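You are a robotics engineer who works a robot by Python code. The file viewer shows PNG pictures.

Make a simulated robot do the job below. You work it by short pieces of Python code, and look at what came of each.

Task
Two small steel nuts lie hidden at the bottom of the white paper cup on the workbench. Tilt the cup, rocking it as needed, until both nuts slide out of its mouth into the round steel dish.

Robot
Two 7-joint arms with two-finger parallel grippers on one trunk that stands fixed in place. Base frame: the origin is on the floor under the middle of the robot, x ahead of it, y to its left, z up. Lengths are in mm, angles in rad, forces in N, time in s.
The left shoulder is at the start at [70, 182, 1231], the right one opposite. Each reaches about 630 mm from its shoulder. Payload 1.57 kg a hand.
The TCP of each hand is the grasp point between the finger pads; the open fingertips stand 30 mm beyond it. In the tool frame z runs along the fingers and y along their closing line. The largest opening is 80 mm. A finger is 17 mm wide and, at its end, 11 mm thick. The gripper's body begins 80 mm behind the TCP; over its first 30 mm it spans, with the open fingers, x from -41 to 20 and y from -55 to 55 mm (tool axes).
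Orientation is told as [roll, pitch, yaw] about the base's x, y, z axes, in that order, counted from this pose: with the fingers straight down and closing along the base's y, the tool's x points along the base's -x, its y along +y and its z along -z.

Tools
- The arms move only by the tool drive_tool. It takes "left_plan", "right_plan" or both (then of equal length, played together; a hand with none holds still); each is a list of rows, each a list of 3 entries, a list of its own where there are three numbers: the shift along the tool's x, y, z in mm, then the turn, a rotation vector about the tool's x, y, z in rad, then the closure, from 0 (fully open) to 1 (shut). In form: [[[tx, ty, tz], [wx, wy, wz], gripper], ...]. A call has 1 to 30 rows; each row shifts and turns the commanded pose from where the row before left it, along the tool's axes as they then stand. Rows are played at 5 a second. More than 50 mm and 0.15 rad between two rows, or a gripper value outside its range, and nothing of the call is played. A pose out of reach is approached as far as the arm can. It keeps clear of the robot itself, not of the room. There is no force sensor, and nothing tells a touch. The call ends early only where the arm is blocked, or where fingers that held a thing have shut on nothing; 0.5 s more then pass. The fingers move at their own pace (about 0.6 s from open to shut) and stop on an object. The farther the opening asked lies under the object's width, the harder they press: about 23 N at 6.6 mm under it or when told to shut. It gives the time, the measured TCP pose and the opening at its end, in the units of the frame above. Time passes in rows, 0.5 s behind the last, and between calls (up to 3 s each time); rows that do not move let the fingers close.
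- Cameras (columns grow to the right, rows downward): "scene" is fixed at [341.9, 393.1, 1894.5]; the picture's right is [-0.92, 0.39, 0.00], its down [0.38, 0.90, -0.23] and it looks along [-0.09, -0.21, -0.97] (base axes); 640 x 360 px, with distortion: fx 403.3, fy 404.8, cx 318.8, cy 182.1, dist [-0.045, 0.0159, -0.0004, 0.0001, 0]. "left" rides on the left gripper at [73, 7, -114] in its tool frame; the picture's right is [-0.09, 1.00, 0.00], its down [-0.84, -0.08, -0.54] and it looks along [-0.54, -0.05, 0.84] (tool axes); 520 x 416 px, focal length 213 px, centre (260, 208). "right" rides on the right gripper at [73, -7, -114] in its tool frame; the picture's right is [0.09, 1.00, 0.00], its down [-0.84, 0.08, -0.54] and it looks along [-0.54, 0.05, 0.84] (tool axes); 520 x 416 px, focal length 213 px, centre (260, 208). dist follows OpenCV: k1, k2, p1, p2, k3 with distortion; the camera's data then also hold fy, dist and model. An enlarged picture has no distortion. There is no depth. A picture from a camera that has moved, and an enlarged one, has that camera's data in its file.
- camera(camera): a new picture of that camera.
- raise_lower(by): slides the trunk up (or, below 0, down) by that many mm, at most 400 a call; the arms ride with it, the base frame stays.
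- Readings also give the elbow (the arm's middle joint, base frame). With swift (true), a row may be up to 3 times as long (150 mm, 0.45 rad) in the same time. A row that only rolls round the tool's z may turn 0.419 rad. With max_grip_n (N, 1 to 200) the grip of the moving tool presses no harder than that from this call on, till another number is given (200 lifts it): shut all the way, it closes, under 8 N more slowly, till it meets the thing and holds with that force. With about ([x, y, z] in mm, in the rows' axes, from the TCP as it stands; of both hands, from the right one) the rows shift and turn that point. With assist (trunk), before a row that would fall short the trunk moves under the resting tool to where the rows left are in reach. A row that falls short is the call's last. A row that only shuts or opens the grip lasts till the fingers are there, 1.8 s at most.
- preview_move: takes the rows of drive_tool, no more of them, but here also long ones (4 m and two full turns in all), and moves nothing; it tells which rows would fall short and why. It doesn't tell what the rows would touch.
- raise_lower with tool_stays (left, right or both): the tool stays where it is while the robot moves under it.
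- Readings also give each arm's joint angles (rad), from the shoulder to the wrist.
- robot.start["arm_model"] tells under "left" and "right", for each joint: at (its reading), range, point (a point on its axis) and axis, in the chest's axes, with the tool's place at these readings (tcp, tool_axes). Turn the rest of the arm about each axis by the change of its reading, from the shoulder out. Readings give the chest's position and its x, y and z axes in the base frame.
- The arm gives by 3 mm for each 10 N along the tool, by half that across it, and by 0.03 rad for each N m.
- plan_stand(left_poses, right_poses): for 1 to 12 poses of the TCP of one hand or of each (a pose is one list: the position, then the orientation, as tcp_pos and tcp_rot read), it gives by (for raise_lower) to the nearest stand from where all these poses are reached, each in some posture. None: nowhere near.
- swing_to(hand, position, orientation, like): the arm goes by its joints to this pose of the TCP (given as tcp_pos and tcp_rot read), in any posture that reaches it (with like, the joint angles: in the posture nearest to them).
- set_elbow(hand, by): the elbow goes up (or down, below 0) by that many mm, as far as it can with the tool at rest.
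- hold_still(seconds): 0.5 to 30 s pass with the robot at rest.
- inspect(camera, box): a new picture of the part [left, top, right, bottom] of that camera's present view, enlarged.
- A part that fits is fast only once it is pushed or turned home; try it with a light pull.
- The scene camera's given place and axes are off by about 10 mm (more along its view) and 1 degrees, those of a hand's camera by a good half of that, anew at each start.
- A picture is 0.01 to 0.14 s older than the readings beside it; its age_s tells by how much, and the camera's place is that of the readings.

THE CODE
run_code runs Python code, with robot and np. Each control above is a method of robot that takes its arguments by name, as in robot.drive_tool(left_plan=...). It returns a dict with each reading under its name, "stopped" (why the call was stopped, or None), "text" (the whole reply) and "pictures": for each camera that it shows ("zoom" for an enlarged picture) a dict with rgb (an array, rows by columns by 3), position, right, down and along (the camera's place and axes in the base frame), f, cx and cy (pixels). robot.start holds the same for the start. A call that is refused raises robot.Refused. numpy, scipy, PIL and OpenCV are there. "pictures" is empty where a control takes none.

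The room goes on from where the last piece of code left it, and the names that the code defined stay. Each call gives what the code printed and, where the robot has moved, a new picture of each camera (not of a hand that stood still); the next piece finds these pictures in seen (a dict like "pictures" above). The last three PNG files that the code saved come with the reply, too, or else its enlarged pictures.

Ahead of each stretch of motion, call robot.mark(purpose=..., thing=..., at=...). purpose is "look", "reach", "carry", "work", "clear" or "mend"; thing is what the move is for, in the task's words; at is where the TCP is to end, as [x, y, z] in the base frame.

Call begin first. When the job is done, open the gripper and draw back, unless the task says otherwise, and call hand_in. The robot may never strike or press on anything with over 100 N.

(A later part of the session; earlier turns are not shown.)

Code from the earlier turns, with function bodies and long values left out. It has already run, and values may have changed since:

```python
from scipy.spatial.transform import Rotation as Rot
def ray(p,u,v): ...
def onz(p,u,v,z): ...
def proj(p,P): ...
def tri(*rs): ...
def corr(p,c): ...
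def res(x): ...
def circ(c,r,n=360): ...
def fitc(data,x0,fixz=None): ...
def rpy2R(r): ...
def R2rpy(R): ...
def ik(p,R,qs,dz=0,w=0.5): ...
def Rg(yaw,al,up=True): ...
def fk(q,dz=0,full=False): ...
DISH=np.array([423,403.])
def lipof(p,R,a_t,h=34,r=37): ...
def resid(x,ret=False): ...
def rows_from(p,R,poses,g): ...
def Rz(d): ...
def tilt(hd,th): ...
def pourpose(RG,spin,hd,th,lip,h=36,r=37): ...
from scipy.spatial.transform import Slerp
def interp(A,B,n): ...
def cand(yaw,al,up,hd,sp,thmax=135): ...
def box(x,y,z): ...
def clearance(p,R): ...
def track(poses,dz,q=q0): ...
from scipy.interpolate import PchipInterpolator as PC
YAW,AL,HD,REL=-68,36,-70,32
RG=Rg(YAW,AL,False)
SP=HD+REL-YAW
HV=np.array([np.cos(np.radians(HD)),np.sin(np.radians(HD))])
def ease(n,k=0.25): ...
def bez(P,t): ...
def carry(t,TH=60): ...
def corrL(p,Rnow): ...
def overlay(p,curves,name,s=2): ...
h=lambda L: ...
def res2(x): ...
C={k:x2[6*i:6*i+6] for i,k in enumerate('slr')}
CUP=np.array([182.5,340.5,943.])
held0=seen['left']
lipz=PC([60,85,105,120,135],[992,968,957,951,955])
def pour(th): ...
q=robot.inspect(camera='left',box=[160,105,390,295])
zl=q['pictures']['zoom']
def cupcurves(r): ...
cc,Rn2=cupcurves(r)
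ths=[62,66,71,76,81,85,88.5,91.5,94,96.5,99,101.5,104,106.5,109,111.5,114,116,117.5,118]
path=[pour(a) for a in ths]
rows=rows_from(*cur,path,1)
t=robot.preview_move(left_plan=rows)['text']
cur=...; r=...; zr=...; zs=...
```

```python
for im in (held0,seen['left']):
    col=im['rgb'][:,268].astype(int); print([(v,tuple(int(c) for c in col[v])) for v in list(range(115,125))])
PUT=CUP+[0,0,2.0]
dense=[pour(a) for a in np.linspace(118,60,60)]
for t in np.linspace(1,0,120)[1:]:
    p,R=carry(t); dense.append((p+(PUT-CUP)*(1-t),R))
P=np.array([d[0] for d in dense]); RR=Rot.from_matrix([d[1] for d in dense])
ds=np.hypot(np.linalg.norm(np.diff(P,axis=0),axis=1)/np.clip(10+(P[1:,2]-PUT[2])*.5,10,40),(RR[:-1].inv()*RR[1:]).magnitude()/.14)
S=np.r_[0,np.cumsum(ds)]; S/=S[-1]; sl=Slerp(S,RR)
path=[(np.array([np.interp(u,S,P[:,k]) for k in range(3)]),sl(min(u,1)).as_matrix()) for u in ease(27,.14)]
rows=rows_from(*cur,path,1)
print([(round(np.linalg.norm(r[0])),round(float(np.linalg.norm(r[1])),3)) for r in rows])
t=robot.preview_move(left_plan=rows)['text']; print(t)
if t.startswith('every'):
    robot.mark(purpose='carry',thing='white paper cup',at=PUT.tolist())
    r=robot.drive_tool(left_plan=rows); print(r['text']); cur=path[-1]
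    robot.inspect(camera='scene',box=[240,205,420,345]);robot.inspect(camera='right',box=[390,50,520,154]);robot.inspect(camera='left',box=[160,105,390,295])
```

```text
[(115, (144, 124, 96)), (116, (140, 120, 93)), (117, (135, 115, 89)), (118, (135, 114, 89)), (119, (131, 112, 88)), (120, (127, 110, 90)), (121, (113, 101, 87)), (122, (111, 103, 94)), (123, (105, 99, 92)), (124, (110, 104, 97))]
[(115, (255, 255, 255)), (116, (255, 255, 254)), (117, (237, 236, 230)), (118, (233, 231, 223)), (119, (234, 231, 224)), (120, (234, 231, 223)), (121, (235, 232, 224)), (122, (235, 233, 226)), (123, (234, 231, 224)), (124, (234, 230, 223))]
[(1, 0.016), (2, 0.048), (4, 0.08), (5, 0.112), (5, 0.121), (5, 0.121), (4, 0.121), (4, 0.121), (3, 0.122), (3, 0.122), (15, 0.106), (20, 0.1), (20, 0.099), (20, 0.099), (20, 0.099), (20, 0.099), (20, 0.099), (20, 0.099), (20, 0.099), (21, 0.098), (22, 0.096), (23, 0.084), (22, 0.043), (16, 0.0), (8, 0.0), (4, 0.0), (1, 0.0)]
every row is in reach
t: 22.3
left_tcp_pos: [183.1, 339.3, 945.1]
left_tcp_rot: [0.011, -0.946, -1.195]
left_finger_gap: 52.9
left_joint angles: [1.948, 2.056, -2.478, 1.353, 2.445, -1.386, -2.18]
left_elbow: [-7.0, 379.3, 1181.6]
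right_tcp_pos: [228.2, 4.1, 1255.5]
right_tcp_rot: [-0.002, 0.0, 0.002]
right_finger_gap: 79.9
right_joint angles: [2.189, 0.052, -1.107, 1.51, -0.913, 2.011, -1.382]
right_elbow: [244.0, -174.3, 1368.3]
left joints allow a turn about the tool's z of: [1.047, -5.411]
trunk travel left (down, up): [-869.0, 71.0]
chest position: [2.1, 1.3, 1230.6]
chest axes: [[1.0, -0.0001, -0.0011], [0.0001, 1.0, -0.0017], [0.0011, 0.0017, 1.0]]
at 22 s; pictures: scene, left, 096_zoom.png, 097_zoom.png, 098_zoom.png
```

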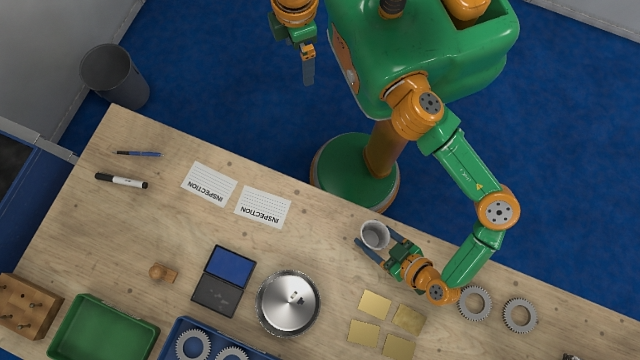

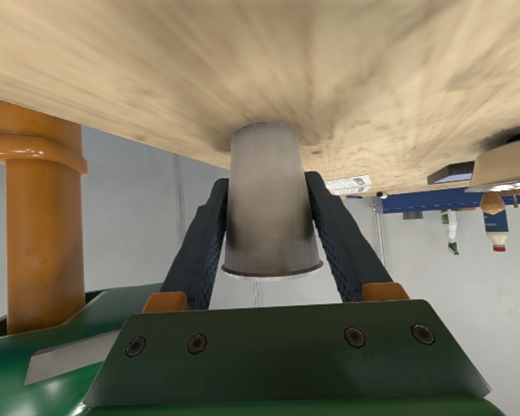

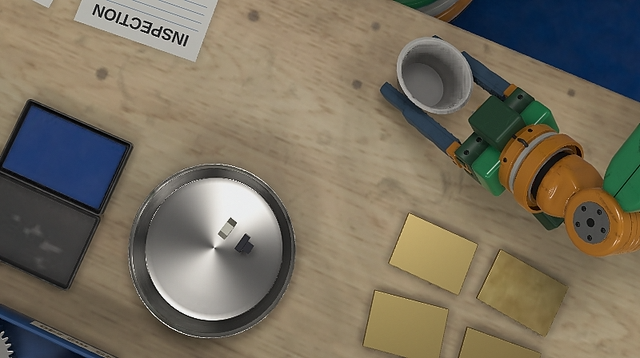

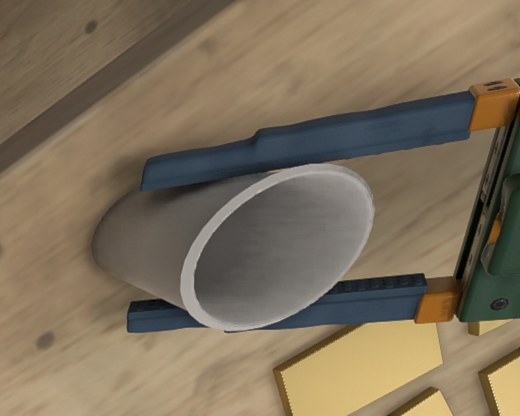

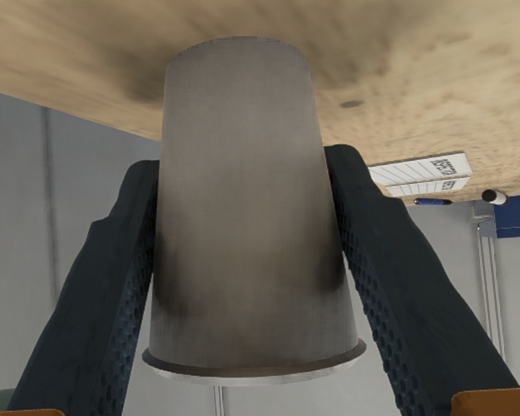

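```python
END=PUT-95*RG[:,2]+[0,0,70]
path=[(bez([PUT,PUT-85*RG[:,2],END],t),RG) for t in ease(9,.3)]
rows=rows_from(*cur,path,0)
t=robot.preview_move(left_plan=rows)['text']; print(t)
robot.mark(purpose='clear',thing='white paper cup',at=END.tolist())
r=robot.drive_tool(left_plan=[[[0,0,0],[0,0,0],0]]); print(r['left_finger_gap'])
if r['left_finger_gap']>77 and t.startswith('every'):
    r=robot.drive_tool(left_plan=rows); print(r['text']); cur=path[-1]
robot.inspect(camera='scene',box=[240,205,420,345]);robot.inspect(camera='right',box=[400,65,500,155]);robot.inspect(camera='right',box=[360,170,460,250])
```

```text
every row is in reach
80.1
t: 25.2
left_tcp_pos: [154.0, 411.4, 1070.8]
left_tcp_rot: [0.002, -0.944, -1.187]
left_finger_gap: 80.1
left_joint angles: [1.67, 2.025, -1.773, 1.049, 2.402, -1.953, -2.044]
left_elbow: [-3.0, 388.9, 1220.0]
right_tcp_pos: [228.2, 4.3, 1255.7]
right_tcp_rot: [-0.002, 0.0, 0.002]
right_finger_gap: 79.9
right_joint angles: [2.187, 0.056, -1.107, 1.511, -0.911, 2.011, -1.382]
right_elbow: [243.2, -174.9, 1367.2]
left joints allow a turn about the tool's z of: [0.873, -5.236]
trunk travel left (down, up): [-869.0, 71.0]
chest position: [1.6, 4.3, 1232.0]
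chest axes: [[1.0, 0.0, -0.0009], [0.0, 1.0, -0.0025], [0.0009, 0.0025, 1.0]]
at 25 s; pictures: scene, left, 103_zoom.png, 104_zoom.png, 105_zoom.png
```

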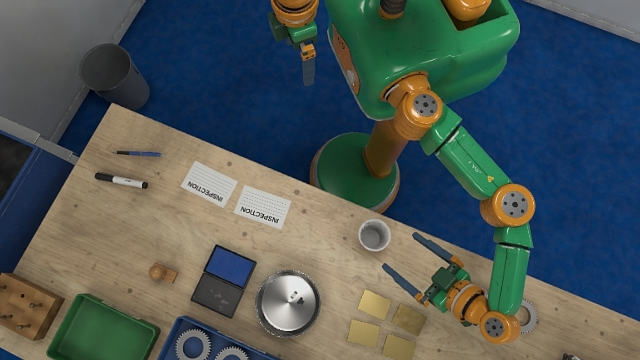

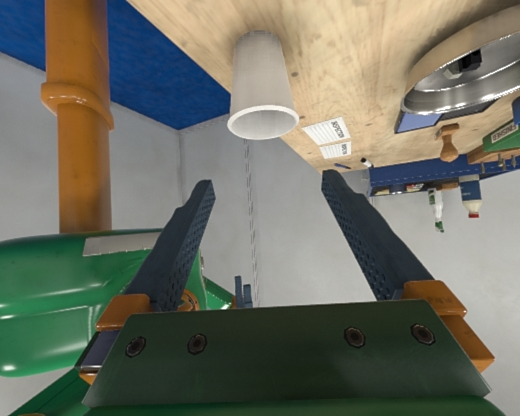

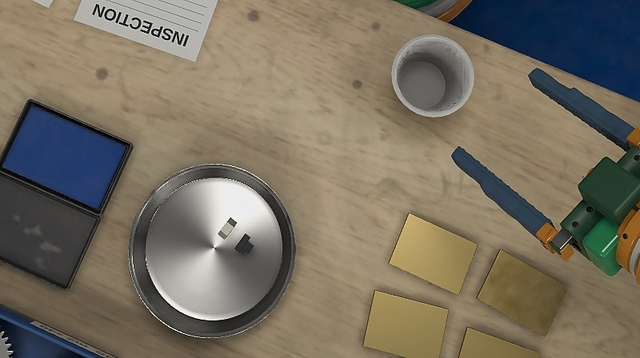

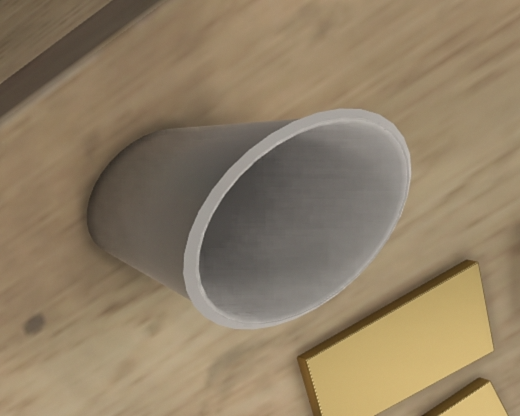

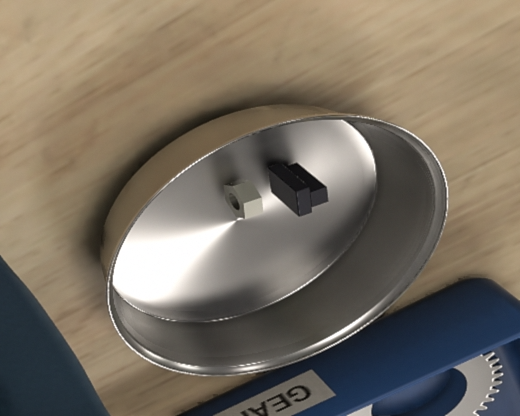

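Request:
hand_in()

```text
Handed in.
```

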